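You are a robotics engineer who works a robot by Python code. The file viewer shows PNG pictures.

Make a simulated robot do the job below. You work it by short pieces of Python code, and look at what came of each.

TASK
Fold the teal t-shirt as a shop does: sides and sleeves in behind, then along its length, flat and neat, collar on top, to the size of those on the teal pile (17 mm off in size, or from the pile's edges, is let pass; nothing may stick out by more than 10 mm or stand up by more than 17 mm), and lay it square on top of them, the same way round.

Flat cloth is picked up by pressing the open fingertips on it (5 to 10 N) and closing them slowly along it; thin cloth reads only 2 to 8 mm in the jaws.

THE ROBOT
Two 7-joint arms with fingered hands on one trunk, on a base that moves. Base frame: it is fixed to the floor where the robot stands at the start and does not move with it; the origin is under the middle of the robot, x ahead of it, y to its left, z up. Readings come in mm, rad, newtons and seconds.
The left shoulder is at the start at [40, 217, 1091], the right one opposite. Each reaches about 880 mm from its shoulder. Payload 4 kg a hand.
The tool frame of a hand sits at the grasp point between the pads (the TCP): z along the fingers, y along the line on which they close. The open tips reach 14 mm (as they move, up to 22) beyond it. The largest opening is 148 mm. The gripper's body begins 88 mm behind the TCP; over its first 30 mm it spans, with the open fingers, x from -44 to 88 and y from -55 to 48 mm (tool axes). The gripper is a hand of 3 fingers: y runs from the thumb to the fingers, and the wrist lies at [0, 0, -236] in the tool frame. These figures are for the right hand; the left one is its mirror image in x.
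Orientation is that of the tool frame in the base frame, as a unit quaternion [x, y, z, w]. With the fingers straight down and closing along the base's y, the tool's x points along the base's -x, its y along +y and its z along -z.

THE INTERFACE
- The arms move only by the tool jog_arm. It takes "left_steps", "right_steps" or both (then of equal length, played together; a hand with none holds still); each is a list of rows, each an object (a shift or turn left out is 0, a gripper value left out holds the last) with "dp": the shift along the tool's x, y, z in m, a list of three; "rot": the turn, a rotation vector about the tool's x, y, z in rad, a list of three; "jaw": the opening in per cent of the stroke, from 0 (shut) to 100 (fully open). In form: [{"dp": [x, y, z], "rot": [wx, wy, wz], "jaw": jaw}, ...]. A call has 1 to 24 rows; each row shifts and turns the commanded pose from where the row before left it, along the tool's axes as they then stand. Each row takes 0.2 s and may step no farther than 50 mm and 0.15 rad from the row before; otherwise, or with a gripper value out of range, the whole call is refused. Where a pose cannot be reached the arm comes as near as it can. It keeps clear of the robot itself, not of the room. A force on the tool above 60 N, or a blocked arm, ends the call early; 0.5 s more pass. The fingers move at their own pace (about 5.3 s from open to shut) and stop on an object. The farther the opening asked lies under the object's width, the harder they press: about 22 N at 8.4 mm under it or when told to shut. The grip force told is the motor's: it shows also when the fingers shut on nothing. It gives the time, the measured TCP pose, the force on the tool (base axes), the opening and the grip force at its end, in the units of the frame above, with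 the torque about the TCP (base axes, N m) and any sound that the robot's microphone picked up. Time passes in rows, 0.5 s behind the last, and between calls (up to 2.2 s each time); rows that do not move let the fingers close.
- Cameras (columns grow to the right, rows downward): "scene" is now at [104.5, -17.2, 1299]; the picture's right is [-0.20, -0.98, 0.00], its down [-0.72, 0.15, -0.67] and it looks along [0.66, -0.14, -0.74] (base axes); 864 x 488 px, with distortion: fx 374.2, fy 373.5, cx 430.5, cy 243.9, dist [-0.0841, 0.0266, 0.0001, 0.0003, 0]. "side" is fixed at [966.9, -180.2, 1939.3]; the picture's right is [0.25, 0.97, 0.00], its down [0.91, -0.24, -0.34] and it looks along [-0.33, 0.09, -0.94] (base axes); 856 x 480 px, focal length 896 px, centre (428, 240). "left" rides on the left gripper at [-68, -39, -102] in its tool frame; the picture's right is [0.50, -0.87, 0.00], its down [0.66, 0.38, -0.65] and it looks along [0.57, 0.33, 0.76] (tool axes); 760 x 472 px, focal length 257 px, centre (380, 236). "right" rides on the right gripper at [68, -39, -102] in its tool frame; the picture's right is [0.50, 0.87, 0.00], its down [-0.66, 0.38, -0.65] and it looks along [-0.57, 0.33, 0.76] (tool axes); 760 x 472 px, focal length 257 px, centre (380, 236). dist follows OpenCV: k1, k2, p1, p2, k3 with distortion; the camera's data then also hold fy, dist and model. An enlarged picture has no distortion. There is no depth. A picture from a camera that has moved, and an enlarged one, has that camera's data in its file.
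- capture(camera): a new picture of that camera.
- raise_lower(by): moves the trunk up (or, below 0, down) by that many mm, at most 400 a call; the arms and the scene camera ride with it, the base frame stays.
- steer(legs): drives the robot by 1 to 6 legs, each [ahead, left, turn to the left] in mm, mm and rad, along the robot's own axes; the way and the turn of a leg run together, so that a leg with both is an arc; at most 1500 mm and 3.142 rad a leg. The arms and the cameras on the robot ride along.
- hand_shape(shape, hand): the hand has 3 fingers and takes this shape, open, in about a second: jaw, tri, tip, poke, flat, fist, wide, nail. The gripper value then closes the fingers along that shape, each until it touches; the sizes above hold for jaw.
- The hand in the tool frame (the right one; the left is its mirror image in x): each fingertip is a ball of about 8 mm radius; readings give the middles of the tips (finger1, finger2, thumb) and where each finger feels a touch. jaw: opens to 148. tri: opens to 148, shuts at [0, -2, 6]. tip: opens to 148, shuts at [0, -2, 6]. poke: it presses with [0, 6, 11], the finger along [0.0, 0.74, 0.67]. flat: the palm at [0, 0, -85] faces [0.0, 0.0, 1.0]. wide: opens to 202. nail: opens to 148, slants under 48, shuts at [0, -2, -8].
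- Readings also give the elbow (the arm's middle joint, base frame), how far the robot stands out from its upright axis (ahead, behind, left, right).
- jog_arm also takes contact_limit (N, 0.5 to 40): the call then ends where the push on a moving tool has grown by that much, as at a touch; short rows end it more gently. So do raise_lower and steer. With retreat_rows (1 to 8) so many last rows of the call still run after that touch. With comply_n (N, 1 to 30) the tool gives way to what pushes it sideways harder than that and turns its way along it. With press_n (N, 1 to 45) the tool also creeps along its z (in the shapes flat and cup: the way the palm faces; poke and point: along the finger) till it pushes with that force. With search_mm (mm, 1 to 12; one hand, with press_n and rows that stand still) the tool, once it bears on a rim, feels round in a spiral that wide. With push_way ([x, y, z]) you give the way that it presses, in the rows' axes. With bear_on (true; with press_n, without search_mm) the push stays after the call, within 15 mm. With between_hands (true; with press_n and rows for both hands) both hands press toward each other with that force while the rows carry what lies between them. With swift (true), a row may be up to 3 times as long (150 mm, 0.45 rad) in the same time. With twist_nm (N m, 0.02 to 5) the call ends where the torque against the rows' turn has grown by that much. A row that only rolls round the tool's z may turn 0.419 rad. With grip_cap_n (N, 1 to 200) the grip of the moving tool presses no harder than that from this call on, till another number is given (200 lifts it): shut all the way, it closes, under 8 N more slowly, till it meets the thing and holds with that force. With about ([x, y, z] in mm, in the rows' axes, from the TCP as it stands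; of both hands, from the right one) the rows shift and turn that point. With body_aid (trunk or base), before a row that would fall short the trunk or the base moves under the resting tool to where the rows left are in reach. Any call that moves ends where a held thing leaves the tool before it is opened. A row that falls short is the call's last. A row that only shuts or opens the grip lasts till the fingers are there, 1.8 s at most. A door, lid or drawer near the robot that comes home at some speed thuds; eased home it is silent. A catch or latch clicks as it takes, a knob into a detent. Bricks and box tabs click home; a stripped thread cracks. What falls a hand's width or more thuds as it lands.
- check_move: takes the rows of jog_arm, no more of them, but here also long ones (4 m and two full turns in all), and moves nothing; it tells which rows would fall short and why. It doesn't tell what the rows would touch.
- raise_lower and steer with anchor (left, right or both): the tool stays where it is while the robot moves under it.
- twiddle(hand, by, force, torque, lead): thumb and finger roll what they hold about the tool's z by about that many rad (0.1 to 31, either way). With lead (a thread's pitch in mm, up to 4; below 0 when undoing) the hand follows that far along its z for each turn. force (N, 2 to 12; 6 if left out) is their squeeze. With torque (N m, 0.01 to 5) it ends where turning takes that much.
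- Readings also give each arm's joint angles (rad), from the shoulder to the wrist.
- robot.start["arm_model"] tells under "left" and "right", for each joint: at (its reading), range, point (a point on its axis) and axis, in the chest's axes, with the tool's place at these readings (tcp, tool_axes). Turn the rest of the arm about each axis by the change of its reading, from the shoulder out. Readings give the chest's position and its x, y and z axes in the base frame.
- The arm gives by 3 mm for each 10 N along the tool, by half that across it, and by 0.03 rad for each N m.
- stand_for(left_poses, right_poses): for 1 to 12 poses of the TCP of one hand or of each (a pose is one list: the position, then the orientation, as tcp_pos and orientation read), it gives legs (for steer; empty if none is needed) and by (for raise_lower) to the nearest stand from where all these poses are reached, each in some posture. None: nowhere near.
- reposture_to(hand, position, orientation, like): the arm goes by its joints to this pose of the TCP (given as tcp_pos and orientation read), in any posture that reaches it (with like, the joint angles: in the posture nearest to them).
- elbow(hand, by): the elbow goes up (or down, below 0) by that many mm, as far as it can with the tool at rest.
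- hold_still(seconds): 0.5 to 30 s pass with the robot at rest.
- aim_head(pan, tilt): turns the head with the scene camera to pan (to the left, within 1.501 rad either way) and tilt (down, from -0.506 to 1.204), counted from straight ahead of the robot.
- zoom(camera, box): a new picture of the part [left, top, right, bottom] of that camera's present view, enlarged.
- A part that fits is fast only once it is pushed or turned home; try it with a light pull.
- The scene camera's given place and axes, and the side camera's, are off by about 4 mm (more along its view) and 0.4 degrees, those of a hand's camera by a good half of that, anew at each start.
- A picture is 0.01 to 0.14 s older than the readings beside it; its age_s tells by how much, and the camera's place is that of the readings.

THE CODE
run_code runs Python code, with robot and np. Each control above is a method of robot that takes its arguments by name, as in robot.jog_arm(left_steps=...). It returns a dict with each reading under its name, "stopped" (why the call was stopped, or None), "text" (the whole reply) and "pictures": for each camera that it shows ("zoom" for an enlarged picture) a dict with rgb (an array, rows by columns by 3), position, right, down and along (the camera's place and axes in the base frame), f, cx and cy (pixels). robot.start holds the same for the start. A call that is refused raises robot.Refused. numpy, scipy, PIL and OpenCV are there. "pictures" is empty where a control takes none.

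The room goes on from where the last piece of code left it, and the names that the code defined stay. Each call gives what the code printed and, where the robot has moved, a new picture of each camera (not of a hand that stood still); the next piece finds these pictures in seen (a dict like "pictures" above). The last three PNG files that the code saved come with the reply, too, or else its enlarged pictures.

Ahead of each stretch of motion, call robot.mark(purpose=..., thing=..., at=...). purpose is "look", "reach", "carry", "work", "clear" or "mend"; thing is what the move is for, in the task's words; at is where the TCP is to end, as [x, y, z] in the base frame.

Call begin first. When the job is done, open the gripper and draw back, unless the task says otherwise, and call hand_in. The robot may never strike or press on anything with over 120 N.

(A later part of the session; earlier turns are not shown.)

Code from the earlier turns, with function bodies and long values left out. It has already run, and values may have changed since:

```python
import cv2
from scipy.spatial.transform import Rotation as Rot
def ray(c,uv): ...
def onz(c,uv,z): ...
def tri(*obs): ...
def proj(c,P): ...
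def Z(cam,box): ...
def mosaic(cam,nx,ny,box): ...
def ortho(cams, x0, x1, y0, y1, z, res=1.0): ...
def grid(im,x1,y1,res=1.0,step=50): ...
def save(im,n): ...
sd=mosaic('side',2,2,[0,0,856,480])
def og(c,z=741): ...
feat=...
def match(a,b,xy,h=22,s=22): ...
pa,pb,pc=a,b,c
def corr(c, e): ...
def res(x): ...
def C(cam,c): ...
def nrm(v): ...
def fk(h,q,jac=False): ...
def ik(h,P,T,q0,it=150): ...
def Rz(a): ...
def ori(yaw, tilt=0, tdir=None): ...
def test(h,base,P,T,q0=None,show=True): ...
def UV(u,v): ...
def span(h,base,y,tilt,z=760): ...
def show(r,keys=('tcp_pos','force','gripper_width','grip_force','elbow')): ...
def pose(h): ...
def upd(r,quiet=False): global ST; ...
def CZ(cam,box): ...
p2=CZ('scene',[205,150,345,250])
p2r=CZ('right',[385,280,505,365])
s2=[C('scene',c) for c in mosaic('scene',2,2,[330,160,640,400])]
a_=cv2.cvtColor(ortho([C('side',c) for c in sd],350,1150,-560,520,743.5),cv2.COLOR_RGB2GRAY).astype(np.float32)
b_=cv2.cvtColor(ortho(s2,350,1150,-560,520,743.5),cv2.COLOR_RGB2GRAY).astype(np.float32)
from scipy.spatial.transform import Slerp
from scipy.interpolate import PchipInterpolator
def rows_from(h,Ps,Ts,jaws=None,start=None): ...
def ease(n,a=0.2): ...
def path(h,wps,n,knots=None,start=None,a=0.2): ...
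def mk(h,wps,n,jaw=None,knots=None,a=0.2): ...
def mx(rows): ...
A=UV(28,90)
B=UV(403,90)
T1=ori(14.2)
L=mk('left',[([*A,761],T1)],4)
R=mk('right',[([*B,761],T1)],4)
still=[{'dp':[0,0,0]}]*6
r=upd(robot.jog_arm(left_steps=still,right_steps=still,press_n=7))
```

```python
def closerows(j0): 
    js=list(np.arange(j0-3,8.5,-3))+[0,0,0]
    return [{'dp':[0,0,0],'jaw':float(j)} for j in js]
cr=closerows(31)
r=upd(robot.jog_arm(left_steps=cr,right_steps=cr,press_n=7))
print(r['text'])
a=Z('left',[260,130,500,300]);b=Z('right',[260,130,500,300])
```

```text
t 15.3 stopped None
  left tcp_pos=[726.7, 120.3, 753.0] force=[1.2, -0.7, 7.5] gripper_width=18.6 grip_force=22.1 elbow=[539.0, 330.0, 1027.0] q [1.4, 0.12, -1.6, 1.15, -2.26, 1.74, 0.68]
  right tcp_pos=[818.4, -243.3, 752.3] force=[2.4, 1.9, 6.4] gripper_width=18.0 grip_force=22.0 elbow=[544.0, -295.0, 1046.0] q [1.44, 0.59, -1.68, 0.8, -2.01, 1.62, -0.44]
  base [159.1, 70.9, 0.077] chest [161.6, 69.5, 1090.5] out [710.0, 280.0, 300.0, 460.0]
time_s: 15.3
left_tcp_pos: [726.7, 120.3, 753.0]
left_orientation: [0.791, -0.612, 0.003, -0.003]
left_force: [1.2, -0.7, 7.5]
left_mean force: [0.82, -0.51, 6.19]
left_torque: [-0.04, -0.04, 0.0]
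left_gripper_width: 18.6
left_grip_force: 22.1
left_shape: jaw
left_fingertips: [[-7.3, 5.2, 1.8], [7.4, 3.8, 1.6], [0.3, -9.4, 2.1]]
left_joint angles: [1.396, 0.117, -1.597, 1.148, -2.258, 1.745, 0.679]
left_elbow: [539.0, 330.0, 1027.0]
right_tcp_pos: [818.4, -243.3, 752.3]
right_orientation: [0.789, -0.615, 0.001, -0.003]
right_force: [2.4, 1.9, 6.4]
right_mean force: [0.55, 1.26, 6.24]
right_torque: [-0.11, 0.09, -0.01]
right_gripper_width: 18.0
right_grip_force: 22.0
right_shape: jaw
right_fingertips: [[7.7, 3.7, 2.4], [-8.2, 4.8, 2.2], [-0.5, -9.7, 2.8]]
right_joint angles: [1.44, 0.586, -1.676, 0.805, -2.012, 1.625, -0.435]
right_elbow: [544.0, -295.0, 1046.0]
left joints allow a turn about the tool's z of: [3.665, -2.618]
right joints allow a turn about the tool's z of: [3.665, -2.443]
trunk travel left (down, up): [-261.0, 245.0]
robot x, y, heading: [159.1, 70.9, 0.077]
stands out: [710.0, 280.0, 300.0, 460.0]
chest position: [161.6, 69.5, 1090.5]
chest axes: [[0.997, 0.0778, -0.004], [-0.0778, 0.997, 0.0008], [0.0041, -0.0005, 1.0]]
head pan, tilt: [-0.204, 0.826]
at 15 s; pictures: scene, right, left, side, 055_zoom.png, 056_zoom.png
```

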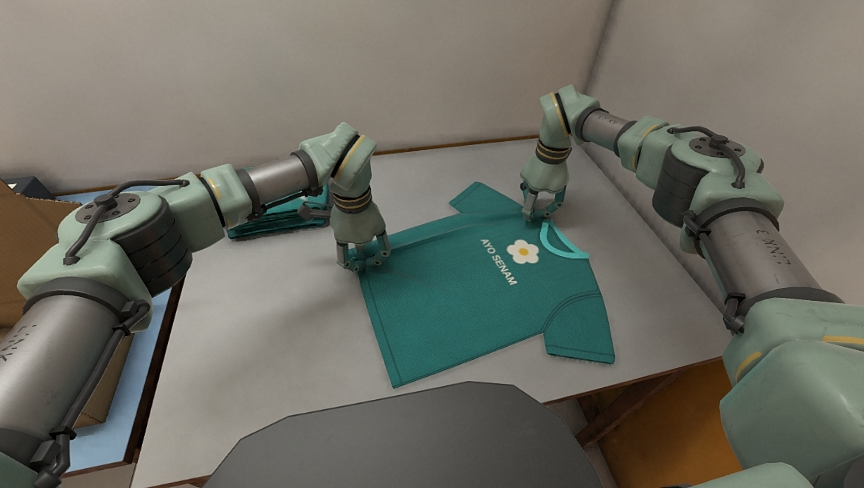

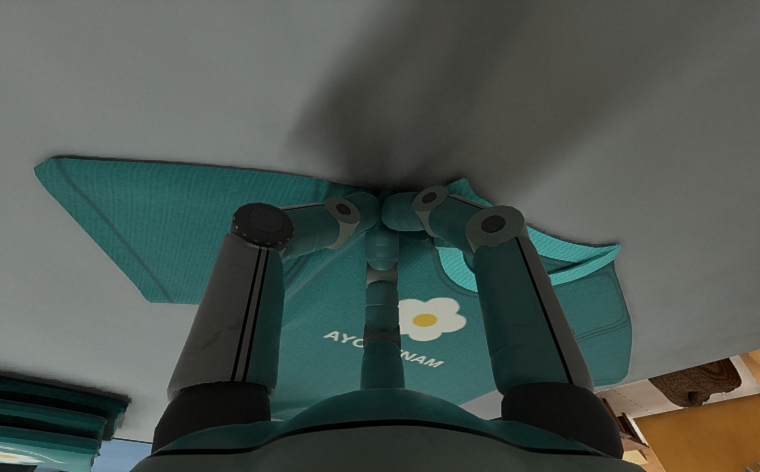

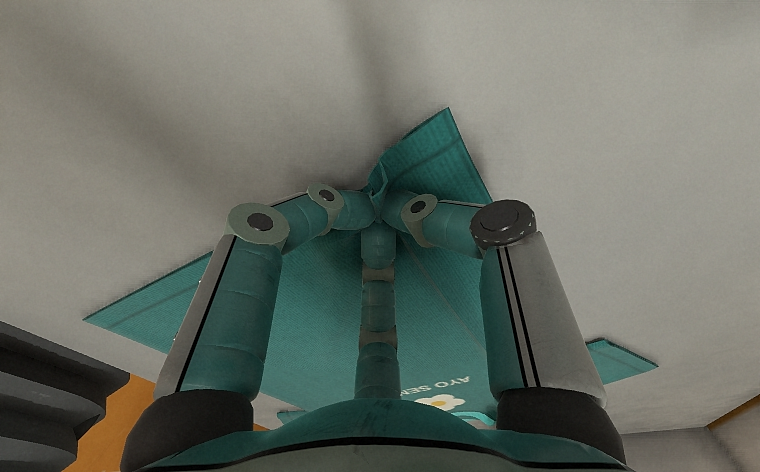

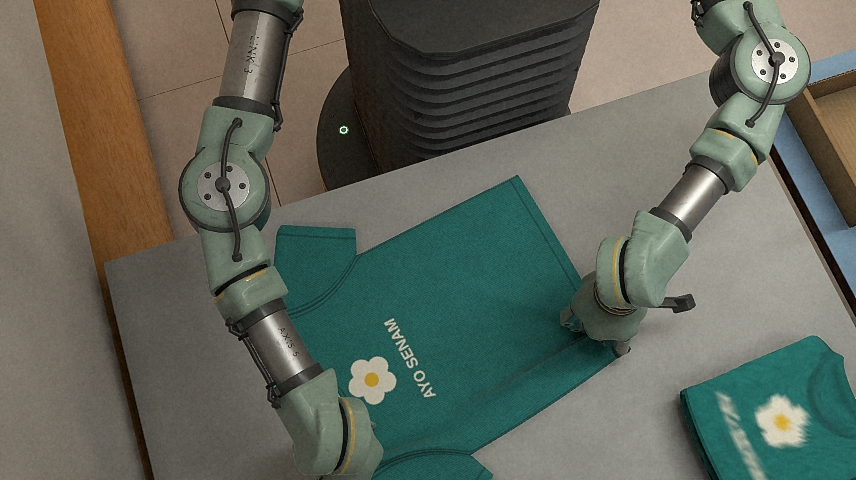

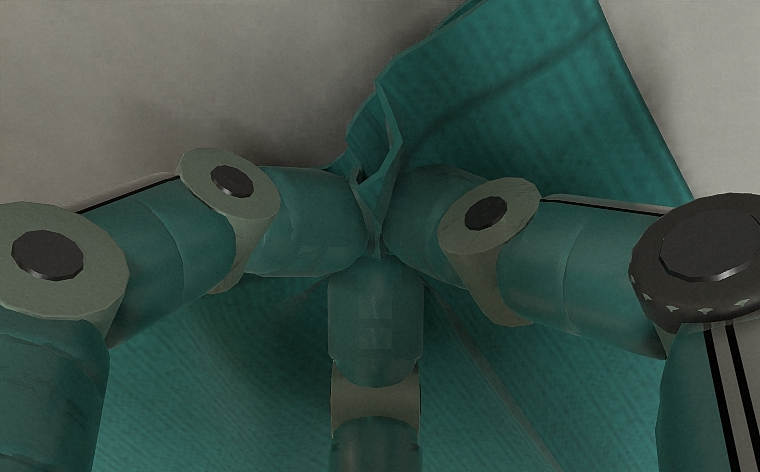

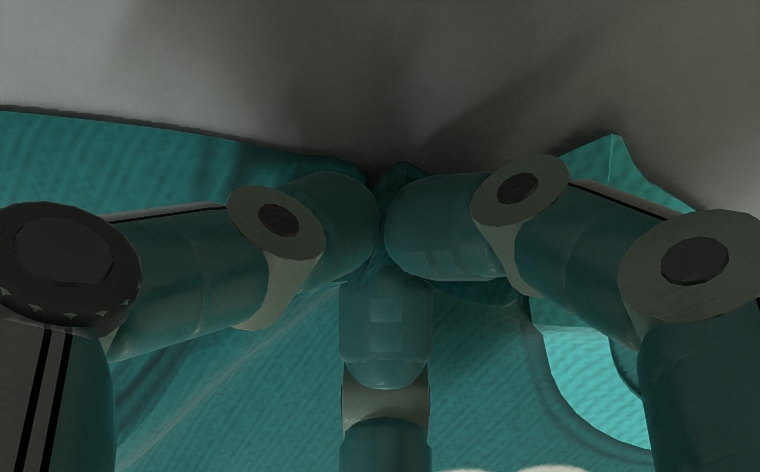

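```python
def pair(M,th,half,tilt=0,yaw=None):
    # M middle of the two TCPs, th: heading of the far direction
    d=Rz(th)@np.array([0,1.,0]);T=ori(th if yaw is None else yaw,tilt)
    return (np.array(M)+half*d,T),(np.array(M)-half*d,T)
def go2(wps,n,knots=None,jaw=None,a=0.2,dry=False,**kw):
    if knots is None:
        M=np.array([(pose('left')[0]+pose('right')[0])/2]+[(np.array(w[0][0])+np.array(w[1][0]))/2 for w in wps])
        d=np.r_[0,np.cumsum(np.linalg.norm(np.diff(M,axis=0),axis=1)+1e-3)];knots=d/d[-1]
    L=mk('left',[w[0] for w in wps],n,jaw,knots,a);R=mk('right',[w[1] for w in wps],n,jaw,knots,a)
    t=robot.check_move(left_steps=L,right_steps=R)['text']
    ok=t.startswith('every row is in reach')
    if dry or not ok:
        print(mx(L),mx(R),t); return None
    return upd(robot.jog_arm(left_steps=L,right_steps=R,**kw))
M0=(pose('left')[0]+pose('right')[0])/2;print(M0,np.linalg.norm(pose('left')[0]-pose('right')[0]))
robot.mark(purpose='work',thing='teal t-shirt',at=[845,60,1125])
r=go2([pair(M0+[0,0,30],14.2,187),pair(M0+[0,8,110],13.5,187,3)],10)
```

```text
[772.5 -61.5 752.6] 374.985786397298
t 17.8 stopped None
  left tcp_pos=[729.1, 129.0, 858.1] force=[0.0, -1.0, -0.5] gripper_width=16.7 grip_force=22.2 elbow=[542.0, 349.0, 1098.0] q [1.59, 0.17, -1.58, 1.27, -2.19, 1.88, 0.66]
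  right tcp_pos=[815.8, -234.9, 858.4] force=[-0.7, 1.1, -1.7] gripper_width=17.7 grip_force=22.0 elbow=[533.0, -321.0, 1110.0] q [1.64, 0.67, -1.71, 1.02, -2.04, 1.78, -0.36]
  base [159.1, 70.9, 0.077] chest [163.1, 69.2, 1090.4] out [700.0, 280.0, 310.0, 490.0]
at 18 s; pictures: scene, right, left, side
```

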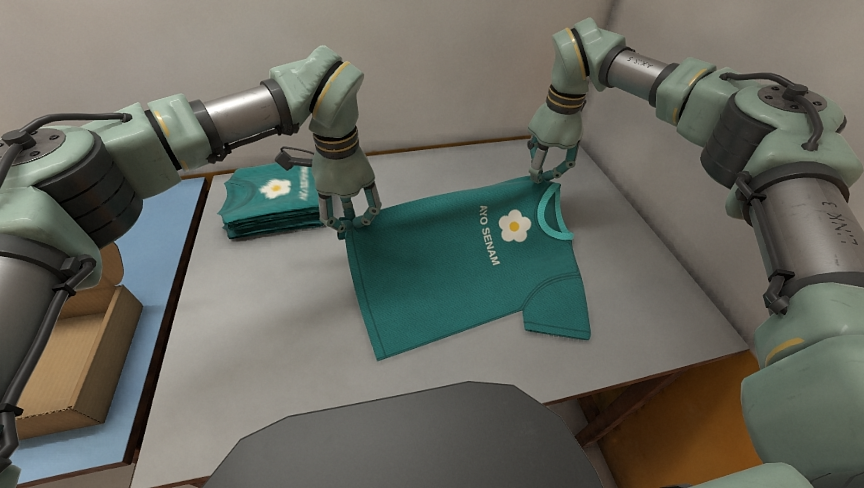

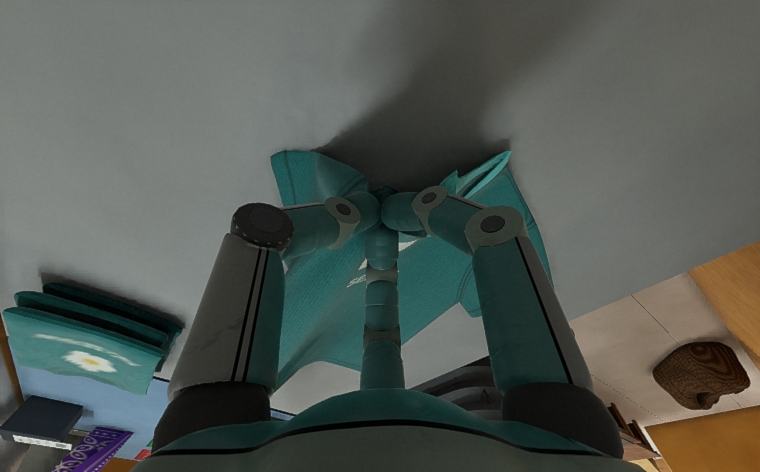

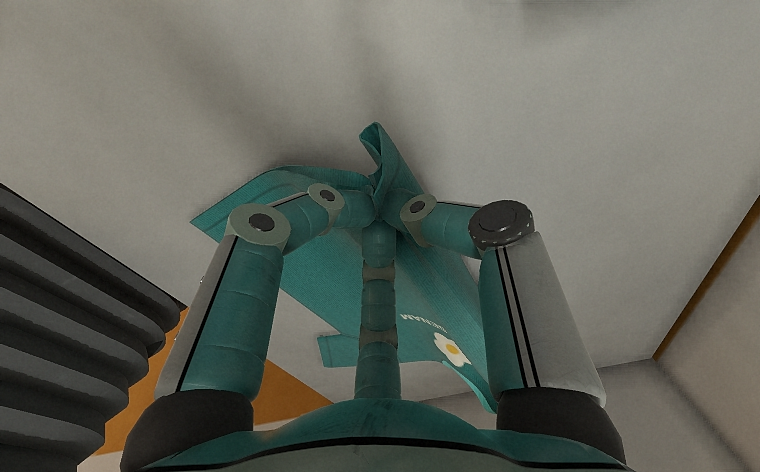

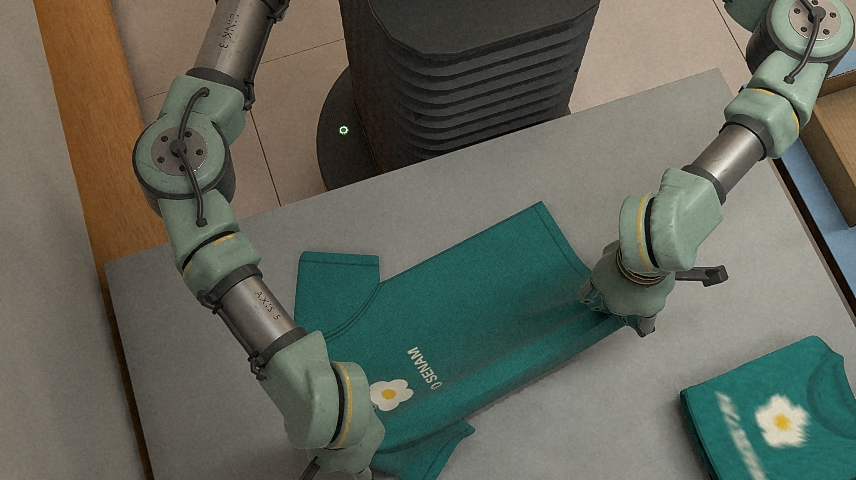

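```python
r=go2([pair([800,5,1010],9.5,187,14),pair([840,50,1125],6,187,25)],18)
```

```text
t 22.0 stopped None
  left tcp_pos=[819.5, 236.1, 1125.9] force=[-0.2, -1.8, -0.1] gripper_width=16.4 grip_force=22.1 elbow=[499.0, 378.0, 1249.0] q [2.03, 0.26, -1.59, 1.01, -2.17, 1.91, 0.16]
  right tcp_pos=[858.8, -136.6, 1125.6] force=[-0.6, 0.8, -0.5] gripper_width=17.4 grip_force=21.8 elbow=[524.0, -270.0, 1239.0] q [2.03, 0.51, -1.62, 1.0, -2.11, 1.86, -0.13]
  base [159.1, 70.9, 0.077] chest [163.0, 69.9, 1090.5] out [720.0, 280.0, 350.0, 440.0]
at 22 s; pictures: scene, right, left, side
```

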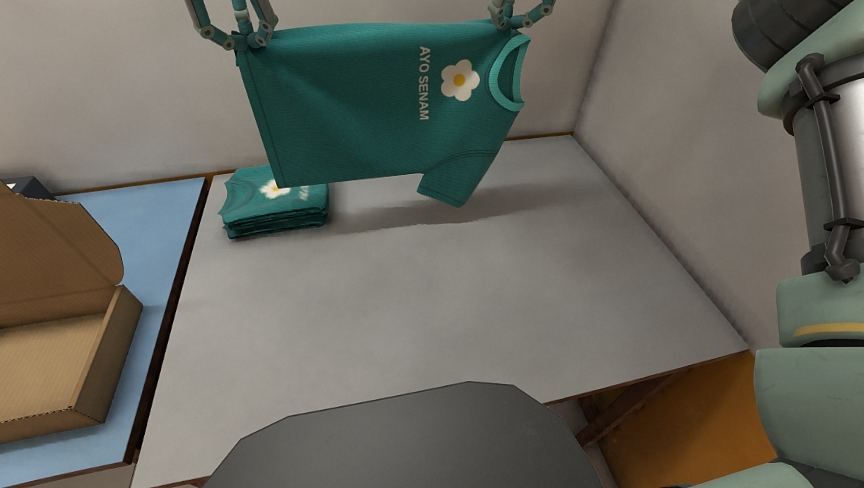

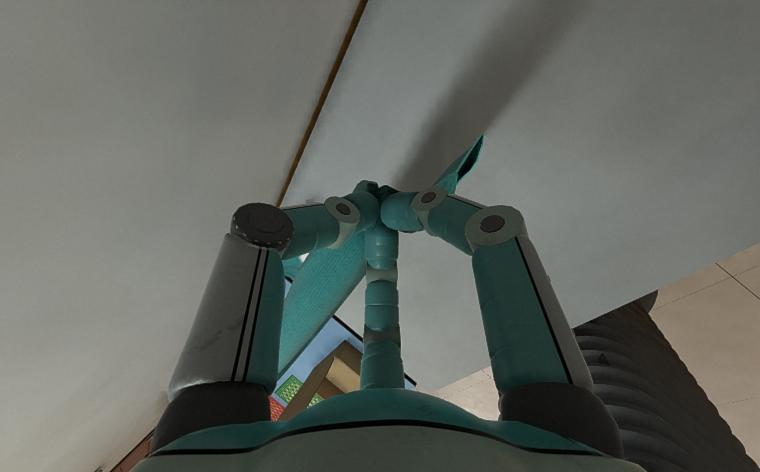

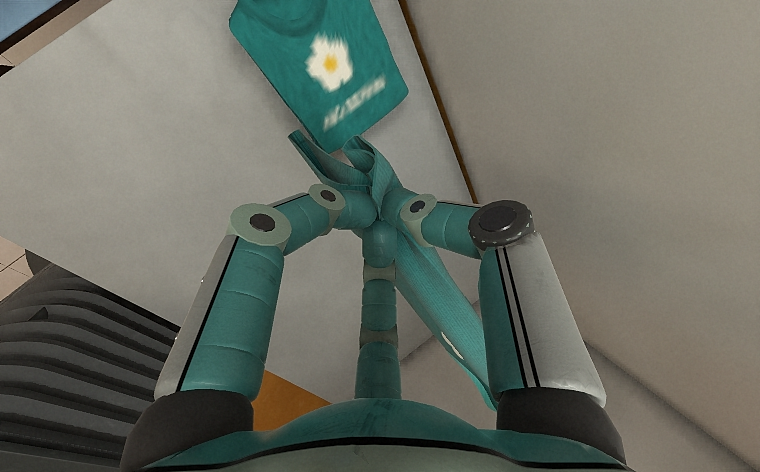

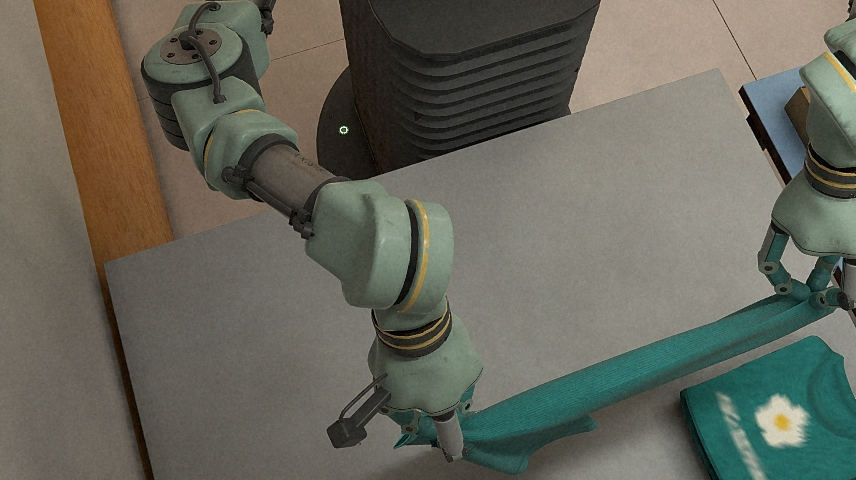

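```python
def onplane(c,uv,p0,n):
    o,d=ray(c,uv);return o+d*((np.array(p0)-o)@n)/(d@n)
cs=C('scene',seen['scene']);n_=Rz(6)@[1,0,0]
for nm,uv in dict(tip=(459,208),hem=(279,188),pit=(423,173),flower=(459,80),colLow=(522,107),colUp=(529,38)).items(): print(nm,onplane(cs,uv,[840,50,1125],n_))
for xe,tl in ((495,0),(495,10),(510,10),(510,20),(525,20)):
    print(xe,tl)
    go2([pair([800,50,1075],6,187,25),pair([660,50,900],6,187,20),pair([xe+50,50,790],5,187,tl),pair([xe,50,765],5,187,tl)],24,dry=True)
a=Z('scene',[200,0,560,230])
```

```text
tip [854.2 -84.8 753.3]
hem [818.1 258.6 873.8]
pit [845.9  -5.7 860.5]
flower [ 852.2  -65.7 1037.7]
colLow [ 864.9 -187.   977.7]
colUp [ 863.8 -176.1 1096.5]
495 0
(np.float64(24.6), np.float64(0.054)) (np.float64(25.3), np.float64(0.054)) every row is in reach
left fingertips at the last pose, as now bent (base frame): [[473.0, 244.0, 762.0], [476.0, 229.0, 762.0], [490.0, 238.0, 762.0]]
right fingertips at the last pose, as now bent (base frame): [[509.0, -144.0, 761.0], [508.0, -128.0, 761.0], [523.0, -135.0, 760.0]]
495 10
(np.float64(24.6), np.float64(0.027)) (np.float64(25.3), np.float64(0.027)) every row is in reach
left fingertips at the last pose, as now bent (base frame): [[473.0, 244.0, 762.0], [477.0, 229.0, 762.0], [490.0, 238.0, 763.0]]
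right fingertips at the last pose, as now bent (base frame): [[510.0, -144.0, 761.0], [508.0, -128.0, 761.0], [523.0, -135.0, 762.0]]
510 10
(np.float64(24.3), np.float64(0.028)) (np.float64(25.0), np.float64(0.028)) every row is in reach
left fingertips at the last pose, as now bent (base frame): [[489.0, 244.0, 762.0], [492.0, 229.0, 762.0], [505.0, 238.0, 763.0]]
right fingertips at the last pose, as now bent (base frame): [[524.0, -144.0, 761.0], [523.0, -128.0, 761.0], [538.0, -135.0, 762.0]]
510 20
(np.float64(24.3), np.float64(0.009)) (np.float64(25.0), np.float64(0.009)) left hand would fall short: row 23, 24 (row 23: joint 4, 5 at its end (1 is at the shoulder); short by 5.0 mm and 0.0 rad; the last pose is in reach with the trunk moved by 50.0 mm; with body_aid the robot looks for a place from which the rows are in reach)
right hand would fall short: row 22, 23, 24 (row 22: joint 4, 5 at its end (1 is at the shoulder); short by 5.0 mm and 0.0 rad; the last pose is in reach with the trunk moved by 50.0 mm; with body_aid the robot looks for a place from which the rows are in reach)
left fingertips at the last pose, as now bent (base frame): [[489.0, 244.0, 761.0], [492.0, 228.0, 761.0], [505.0, 238.0, 765.0]]
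right fingertips at the last pose, as now bent (base frame): [[525.0, -144.0, 760.0], [524.0, -128.0, 760.0], [538.0, -135.0, 764.0]]
525 20
(np.float64(24.1), np.float64(0.009)) (np.float64(24.7), np.float64(0.009)) every row is in reach
left fingertips at the last pose, as now bent (base frame): [[504.0, 244.0, 760.0], [508.0, 228.0, 761.0], [520.0, 238.0, 765.0]]
right fingertips at the last pose, as now bent (base frame): [[540.0, -144.0, 760.0], [539.0, -128.0, 760.0], [553.0, -135.0, 764.0]]
at 23 s; pictures: scene, side, 069_zoom.png
```

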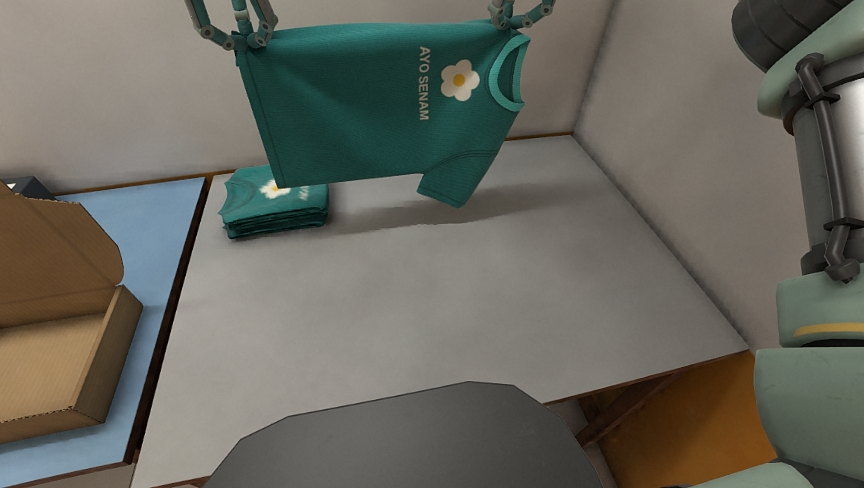

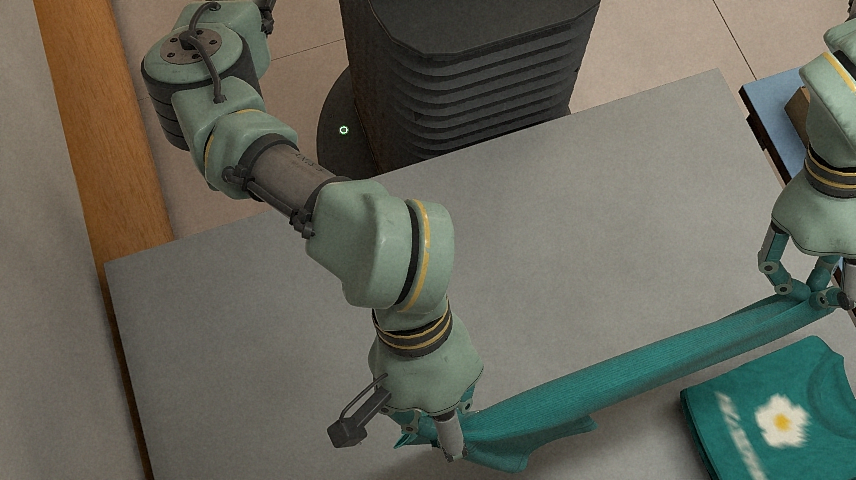

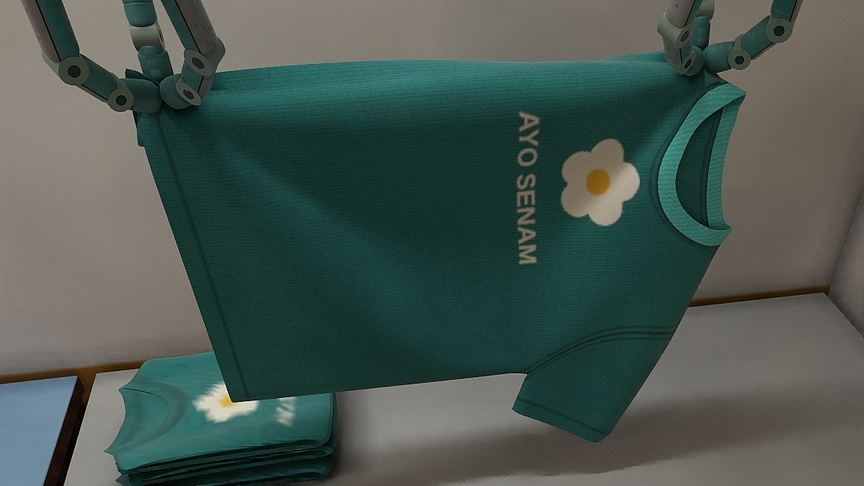

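```python
robot.mark(purpose='work',thing='teal t-shirt',at=[495,50,762])
r=go2([pair([790,50,1085],6,187,24),pair([660,50,935],6,187,18),pair([560,50,825],5.5,187,13),pair([520,50,790],5,187,10)],24)
```

```text
t 28.5 stopped None
  left tcp_pos=[504.0, 236.8, 789.3] force=[0.3, -1.3, 0.6] gripper_width=16.1 grip_force=22.3 elbow=[467.0, 512.0, 1043.0] q [1.42, 0.66, -1.69, 2.43, -2.59, 1.9, 1.19]
  right tcp_pos=[537.1, -135.2, 788.4] force=[0.6, 1.2, -1.6] gripper_width=16.1 grip_force=21.7 elbow=[456.0, -415.0, 1054.0] q [1.42, 1.0, -1.69, 2.45, -2.54, 1.76, 0.94]
  base [159.1, 70.9, 0.077] chest [161.3, 69.9, 1090.9] out [420.0, 280.0, 480.0, 570.0]
at 29 s; pictures: scene, right, left, side
```

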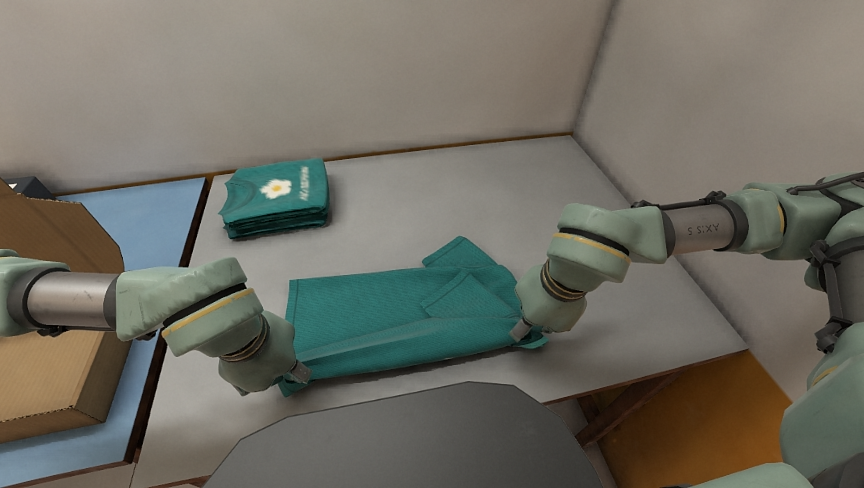

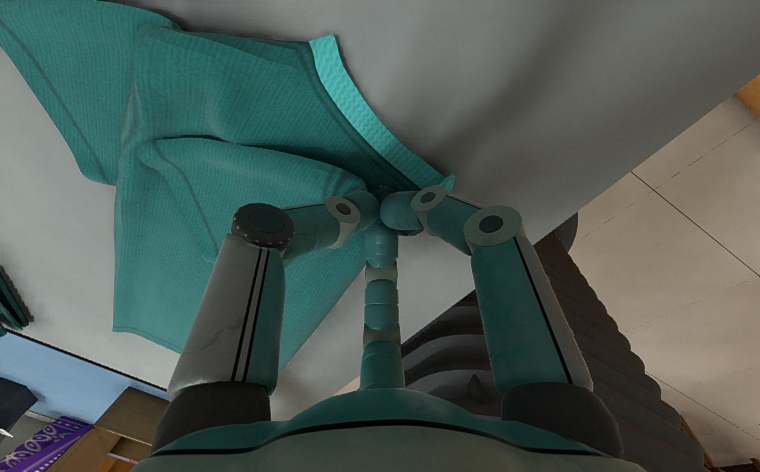

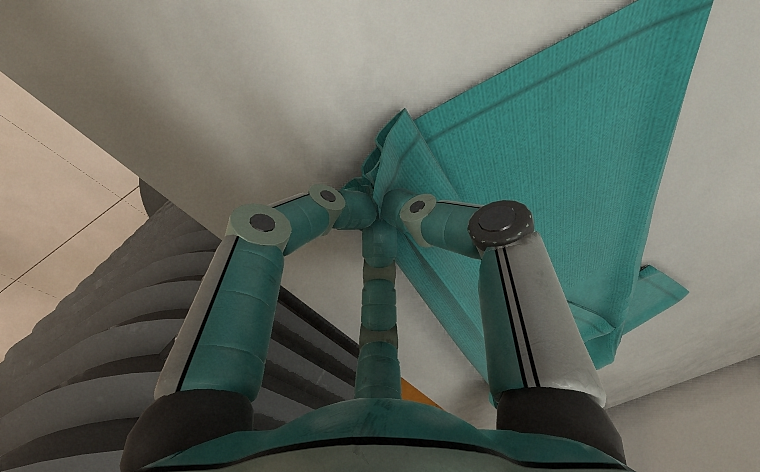

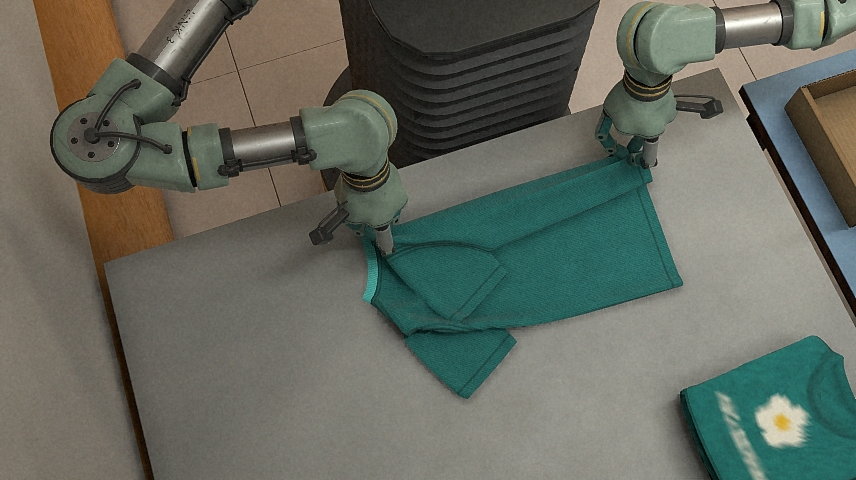

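```python
def top(z=744,box=(380,900,-300,360),res=0.6,cam='side',step=20,n=(2,2)):
    x0,x1,y0,y1=box
    c0=C(cam,robot.capture(camera=cam)['pictures'][cam])
    uv=proj(c0,[[x,y,z] for x in(x0,x1) for y in(y0,y1)]);h,w=c0['rgb'].shape[:2]
    b=[max(0,uv[:,0].min()),max(0,uv[:,1].min()),min(w,uv[:,0].max()),min(h,uv[:,1].max())]
    cs=[c0]+[C(cam,c) for c in mosaic(cam,n[0],n[1],b)]
    im=np.clip(ortho(cs,x0,x1,y0,y1,z,res).astype(float)*1.35,0,255).astype(np.uint8)
    return grid(im,x1,y1,res,step)
save(top(),'a.png')
save(Z('scene',[400,225,560,320])['rgb'],'b.png')
save(Z('right',[0,0,300,220])['rgb'],'c.png')
```

```text
at 30 s; pictures: a.png, b.png, c.png
```

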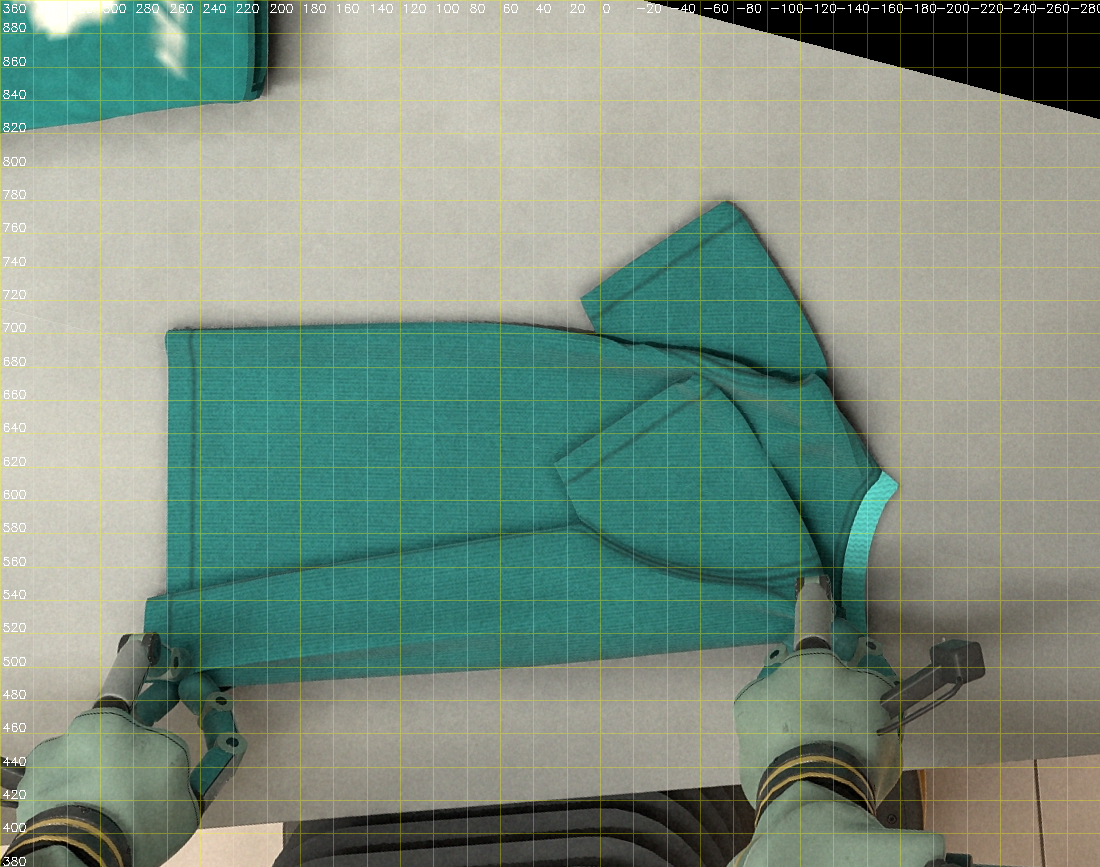

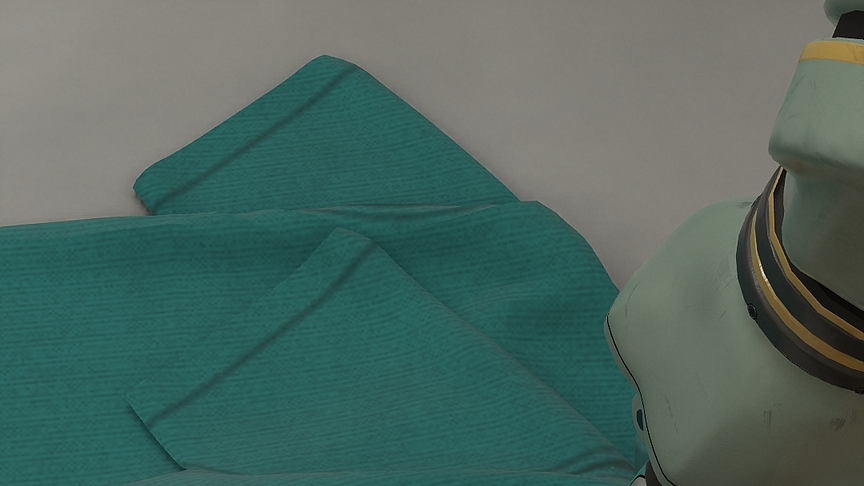

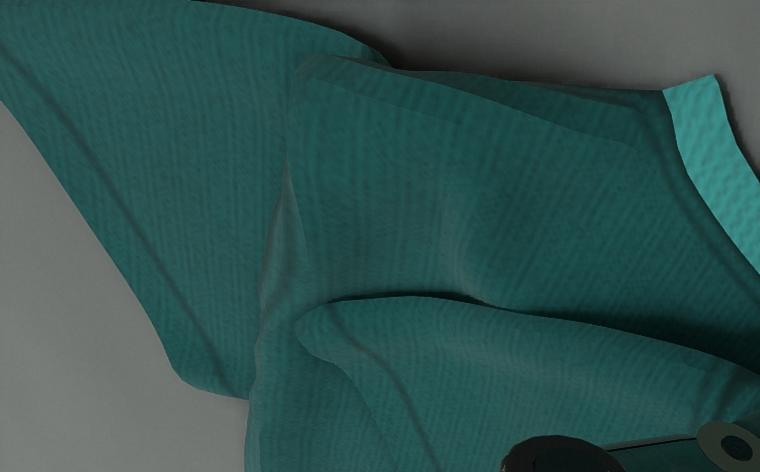

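```python
r=go2([pair([500,50,766],5,187,10)],5)
robot.mark(purpose='clear',thing='teal t-shirt',at=[520,50,830])
op=[{'dp':[0,0,0],'jaw':24.0}]
r=upd(robot.jog_arm(left_steps=op,right_steps=op))
print(r['left_fingertips'],r['right_fingertips'])
```

```text
t 31.1 stopped None
  left tcp_pos=[482.9, 236.0, 766.0] force=[0.3, -1.1, -0.1] gripper_width=16.1 grip_force=21.7 elbow=[466.0, 509.0, 1024.0] q [1.37, 0.65, -1.74, 2.48, -2.69, 1.91, 1.24]
  right tcp_pos=[516.9, -136.9, 766.3] force=[1.0, 1.5, 0.7] gripper_width=16.1 grip_force=22.0 elbow=[453.0, -415.0, 1039.0] q [1.35, 1.0, -1.72, 2.49, -2.63, 1.76, 0.99]
  base [159.1, 70.9, 0.077] chest [161.1, 70.0, 1090.9] out [420.0, 280.0, 480.0, 580.0]
t 32.3 stopped None
  left tcp_pos=[483.1, 236.4, 766.0] force=[-0.2, -0.1, 0.1] gripper_width=36.0 grip_force=0.1 elbow=[466.0, 508.0, 1025.0] q [1.37, 0.65, -1.75, 2.48, -2.69, 1.92, 1.24]
  right tcp_pos=[516.9, -137.2, 766.2] force=[1.0, 0.6, 0.2] gripper_width=36.9 grip_force=0.1 elbow=[453.0, -416.0, 1039.0] q [1.35, 1.0, -1.72, 2.49, -2.63, 1.76, 0.99]
  base [159.1, 70.9, 0.077] chest [161.1, 69.9, 1090.9] out [420.0, 280.0, 480.0, 580.0]
[[-22.9, 13.0, 7.2], [23.9, 13.5, 5.9], [-0.2, -25.8, 5.5]] [[21.8, 13.5, 5.8], [-23.0, 13.0, 6.4], [0.1, -26.4, 6.4]]
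at 32 s; pictures: scene, right, left, side
```

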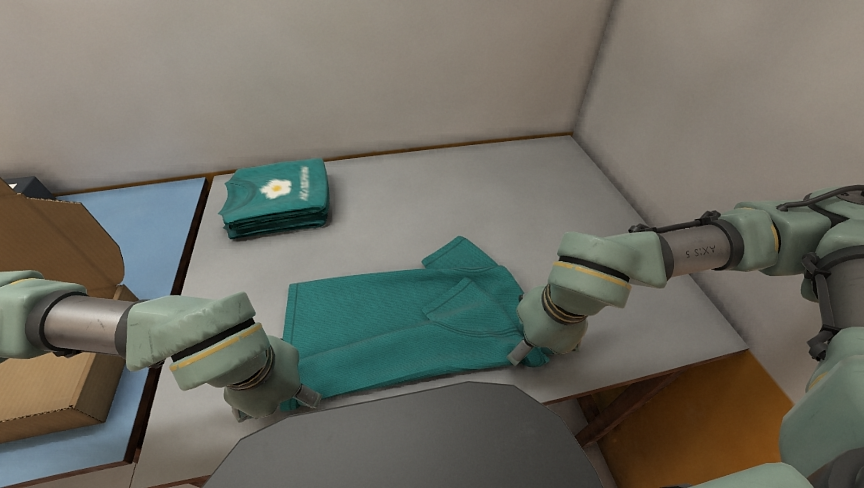

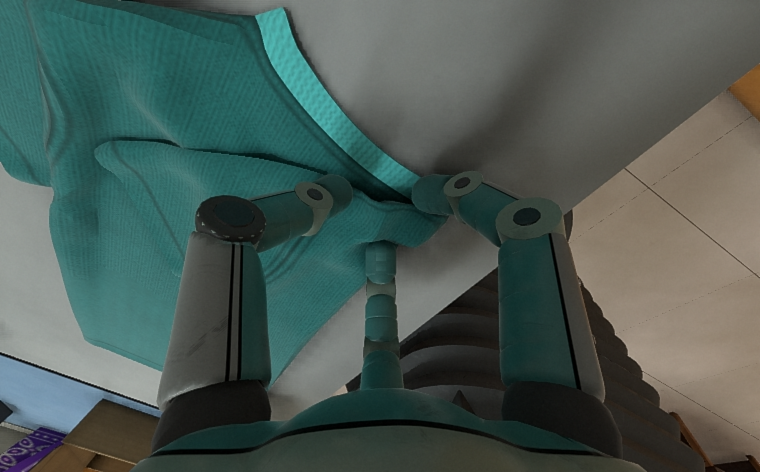

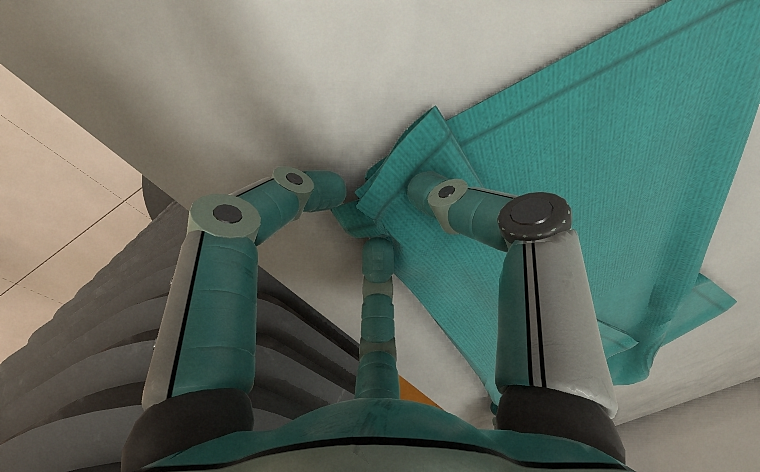

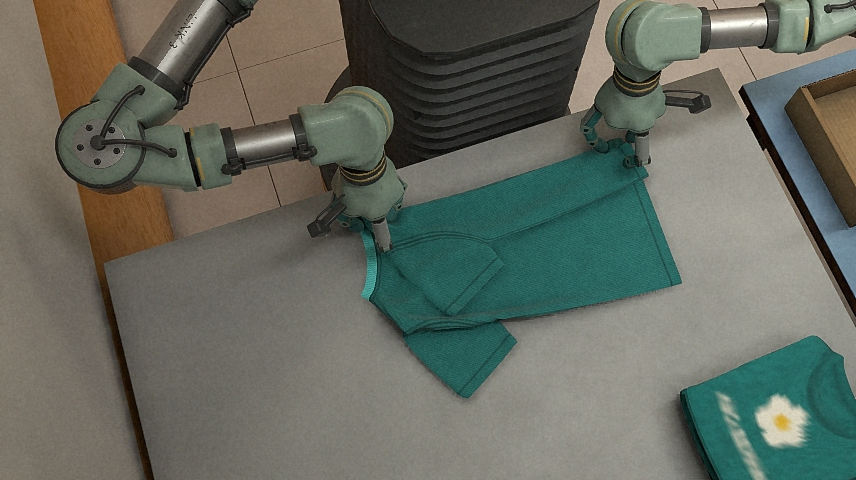

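```python
r=go2([pair([503,50,800],5,187,7),pair([525,55,860],4,187,0)],7)
save(top(box=(430,830,-220,320),res=0.5),'a.png')
save(Z('scene',[260,225,580,405])['rgb'],'b.png')
```

```text
t 34.3 stopped None
  left tcp_pos=[512.2, 242.1, 860.0] force=[-0.1, 0.1, -0.9] gripper_width=35.6 grip_force=0.1 elbow=[465.0, 519.0, 1088.0] q [1.56, 0.68, -1.52, 2.29, -2.2, 1.95, 0.96]
  right tcp_pos=[537.4, -131.1, 859.5] force=[0.3, 0.4, -1.0] gripper_width=37.2 grip_force=0.0 elbow=[471.0, -404.0, 1100.0] q [1.61, 0.95, -1.6, 2.33, -2.15, 1.89, 0.77]
  base [159.1, 70.9, 0.077] chest [161.6, 70.1, 1090.3] out [440.0, 280.0, 490.0, 560.0]
at 34 s; pictures: scene, right, left, side, a.png, b.png
```

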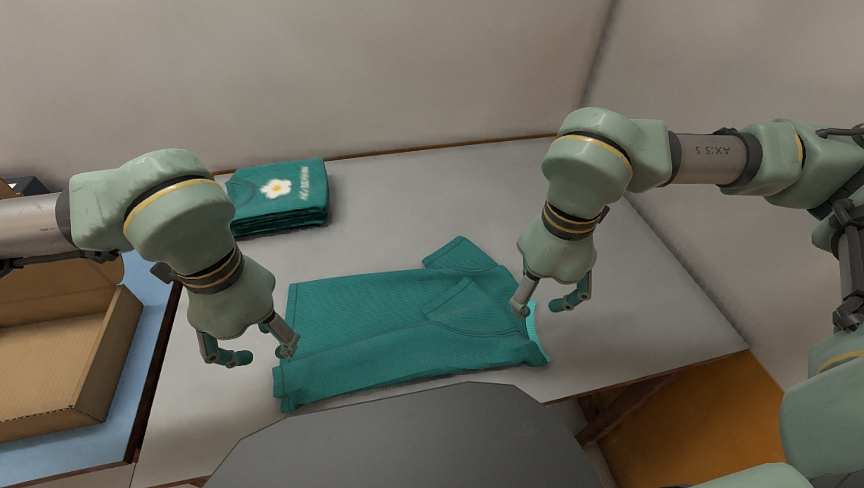

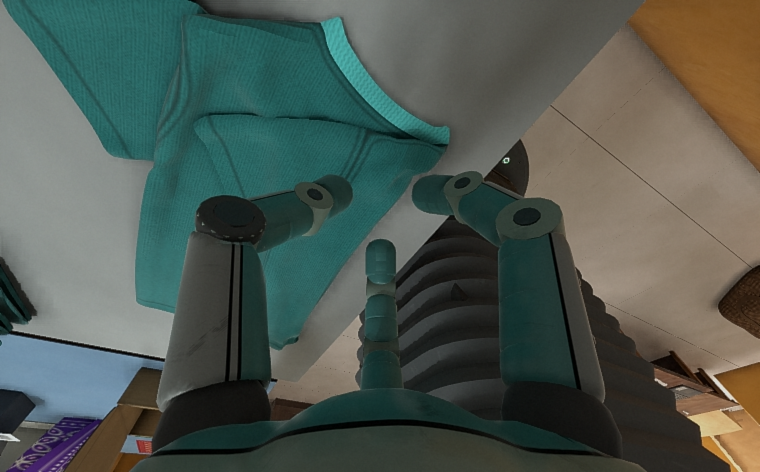

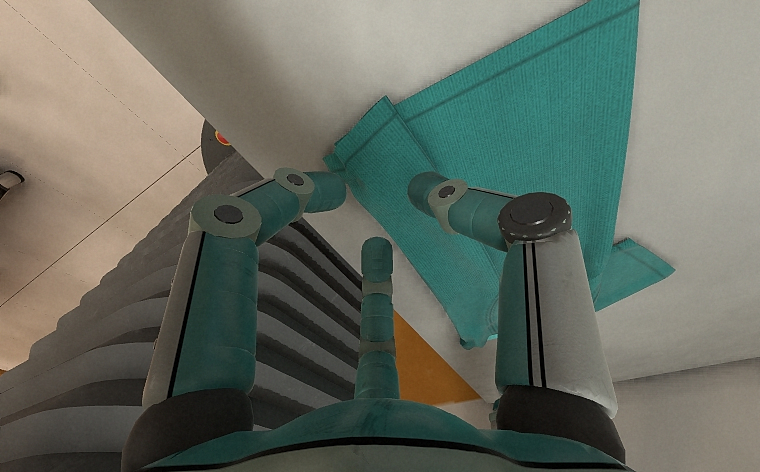

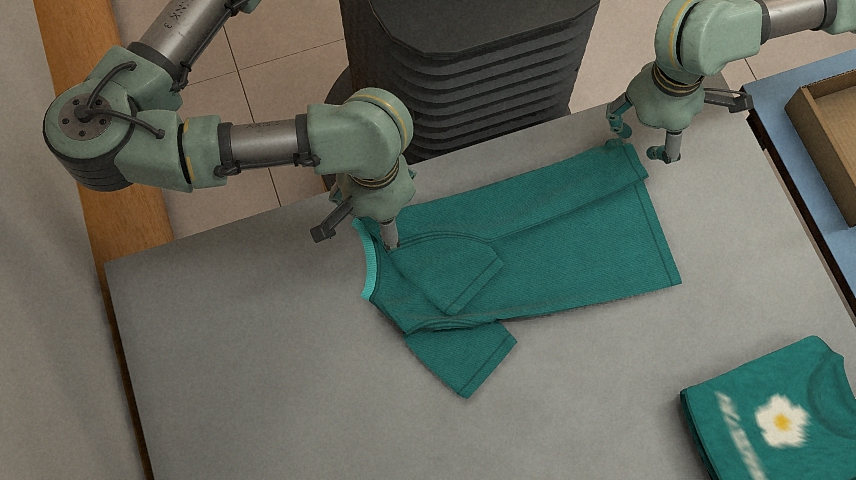

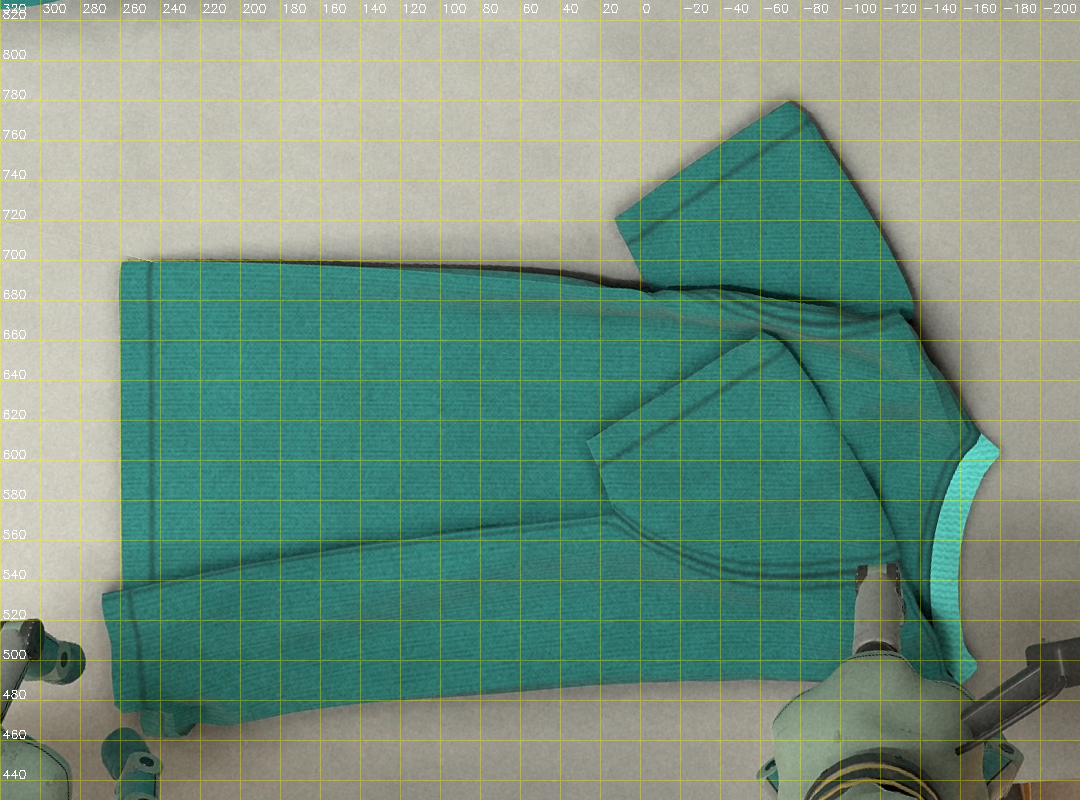

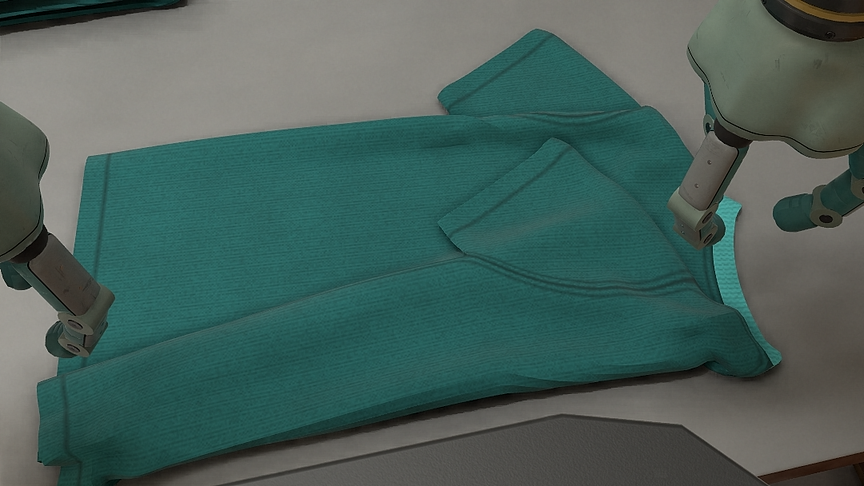

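```python
def views(cam,box,z=750,n=(3,2)):
    x0,x1,y0,y1=box
    c0=C(cam,robot.capture(camera=cam)['pictures'][cam])
    uv=proj(c0,[[x,y,zz] for x in(x0,x1) for y in(y0,y1) for zz in(z-15,z+25)]);h,w=c0['rgb'].shape[:2]
    b=[max(0,uv[:,0].min()),max(0,uv[:,1].min()),min(w,uv[:,0].max()),min(h,uv[:,1].max())]
    return [c0]+[C(cam,c) for c in mosaic(cam,n[0],n[1],b)]
def sweep(VA,VB,box,zs,res=0.5,sig=7):
    x0,x1,y0,y1=box;sc_=[]
    def f(V,z):
        g=ortho(V,x0,x1,y0,y1,z,res)[...,1].astype(np.float32);g=np.log(g+5)
        g=cv2.GaussianBlur(g,(0,0),0.9)-cv2.GaussianBlur(g,(0,0),3.5)
        return g/np.sqrt(cv2.GaussianBlur(g*g,(0,0),4)+1e-5)
    for z in zs:
        a=f(VA,z);b=f(VB,z)
        sc_.append(cv2.GaussianBlur(a*b,(0,0),sig)/np.sqrt(cv2.GaussianBlur(a*a,(0,0),sig)*cv2.GaussianBlur(b*b,(0,0),sig)+1e-6))
    sc_=np.array(sc_);return np.array(zs)[sc_.argmax(0)],sc_.max(0)
def hshow(H,Q,box,res,z0,z1,th=0.35):
    im=cv2.applyColorMap(np.clip((H-z0)/(z1-z0)*255,0,255).astype(np.uint8),cv2.COLORMAP_TURBO)[...,::-1].copy();im[Q<th]=40
    im=grid(im,box[1],box[3],res,20)
    for r in range(20,H.shape[0],40):
        for c in range(20,H.shape[1],40):
            if Q[r,c]>th: cv2.putText(im,str(int(H[r,c]-740)),(c-8,r+4),0,0.4,(0,0,0),1)
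    return im
bx=(440,800,-200,300)
VA=views('side',bx);VB=views('scene',bx)
H,Q=sweep(VA,VB,bx,np.arange(738,785,1.0))
save(hshow(H,Q,bx,0.5,740,780),'a.png')
save(np.clip(Z('right',[250,0,490,200])['rgb']*1.5,0,255).astype(np.uint8),'b.png')
save(Z('left',[290,60,490,220])['rgb'],'c.png')
```

```text
at 34 s; pictures: a.png, b.png, c.png
```

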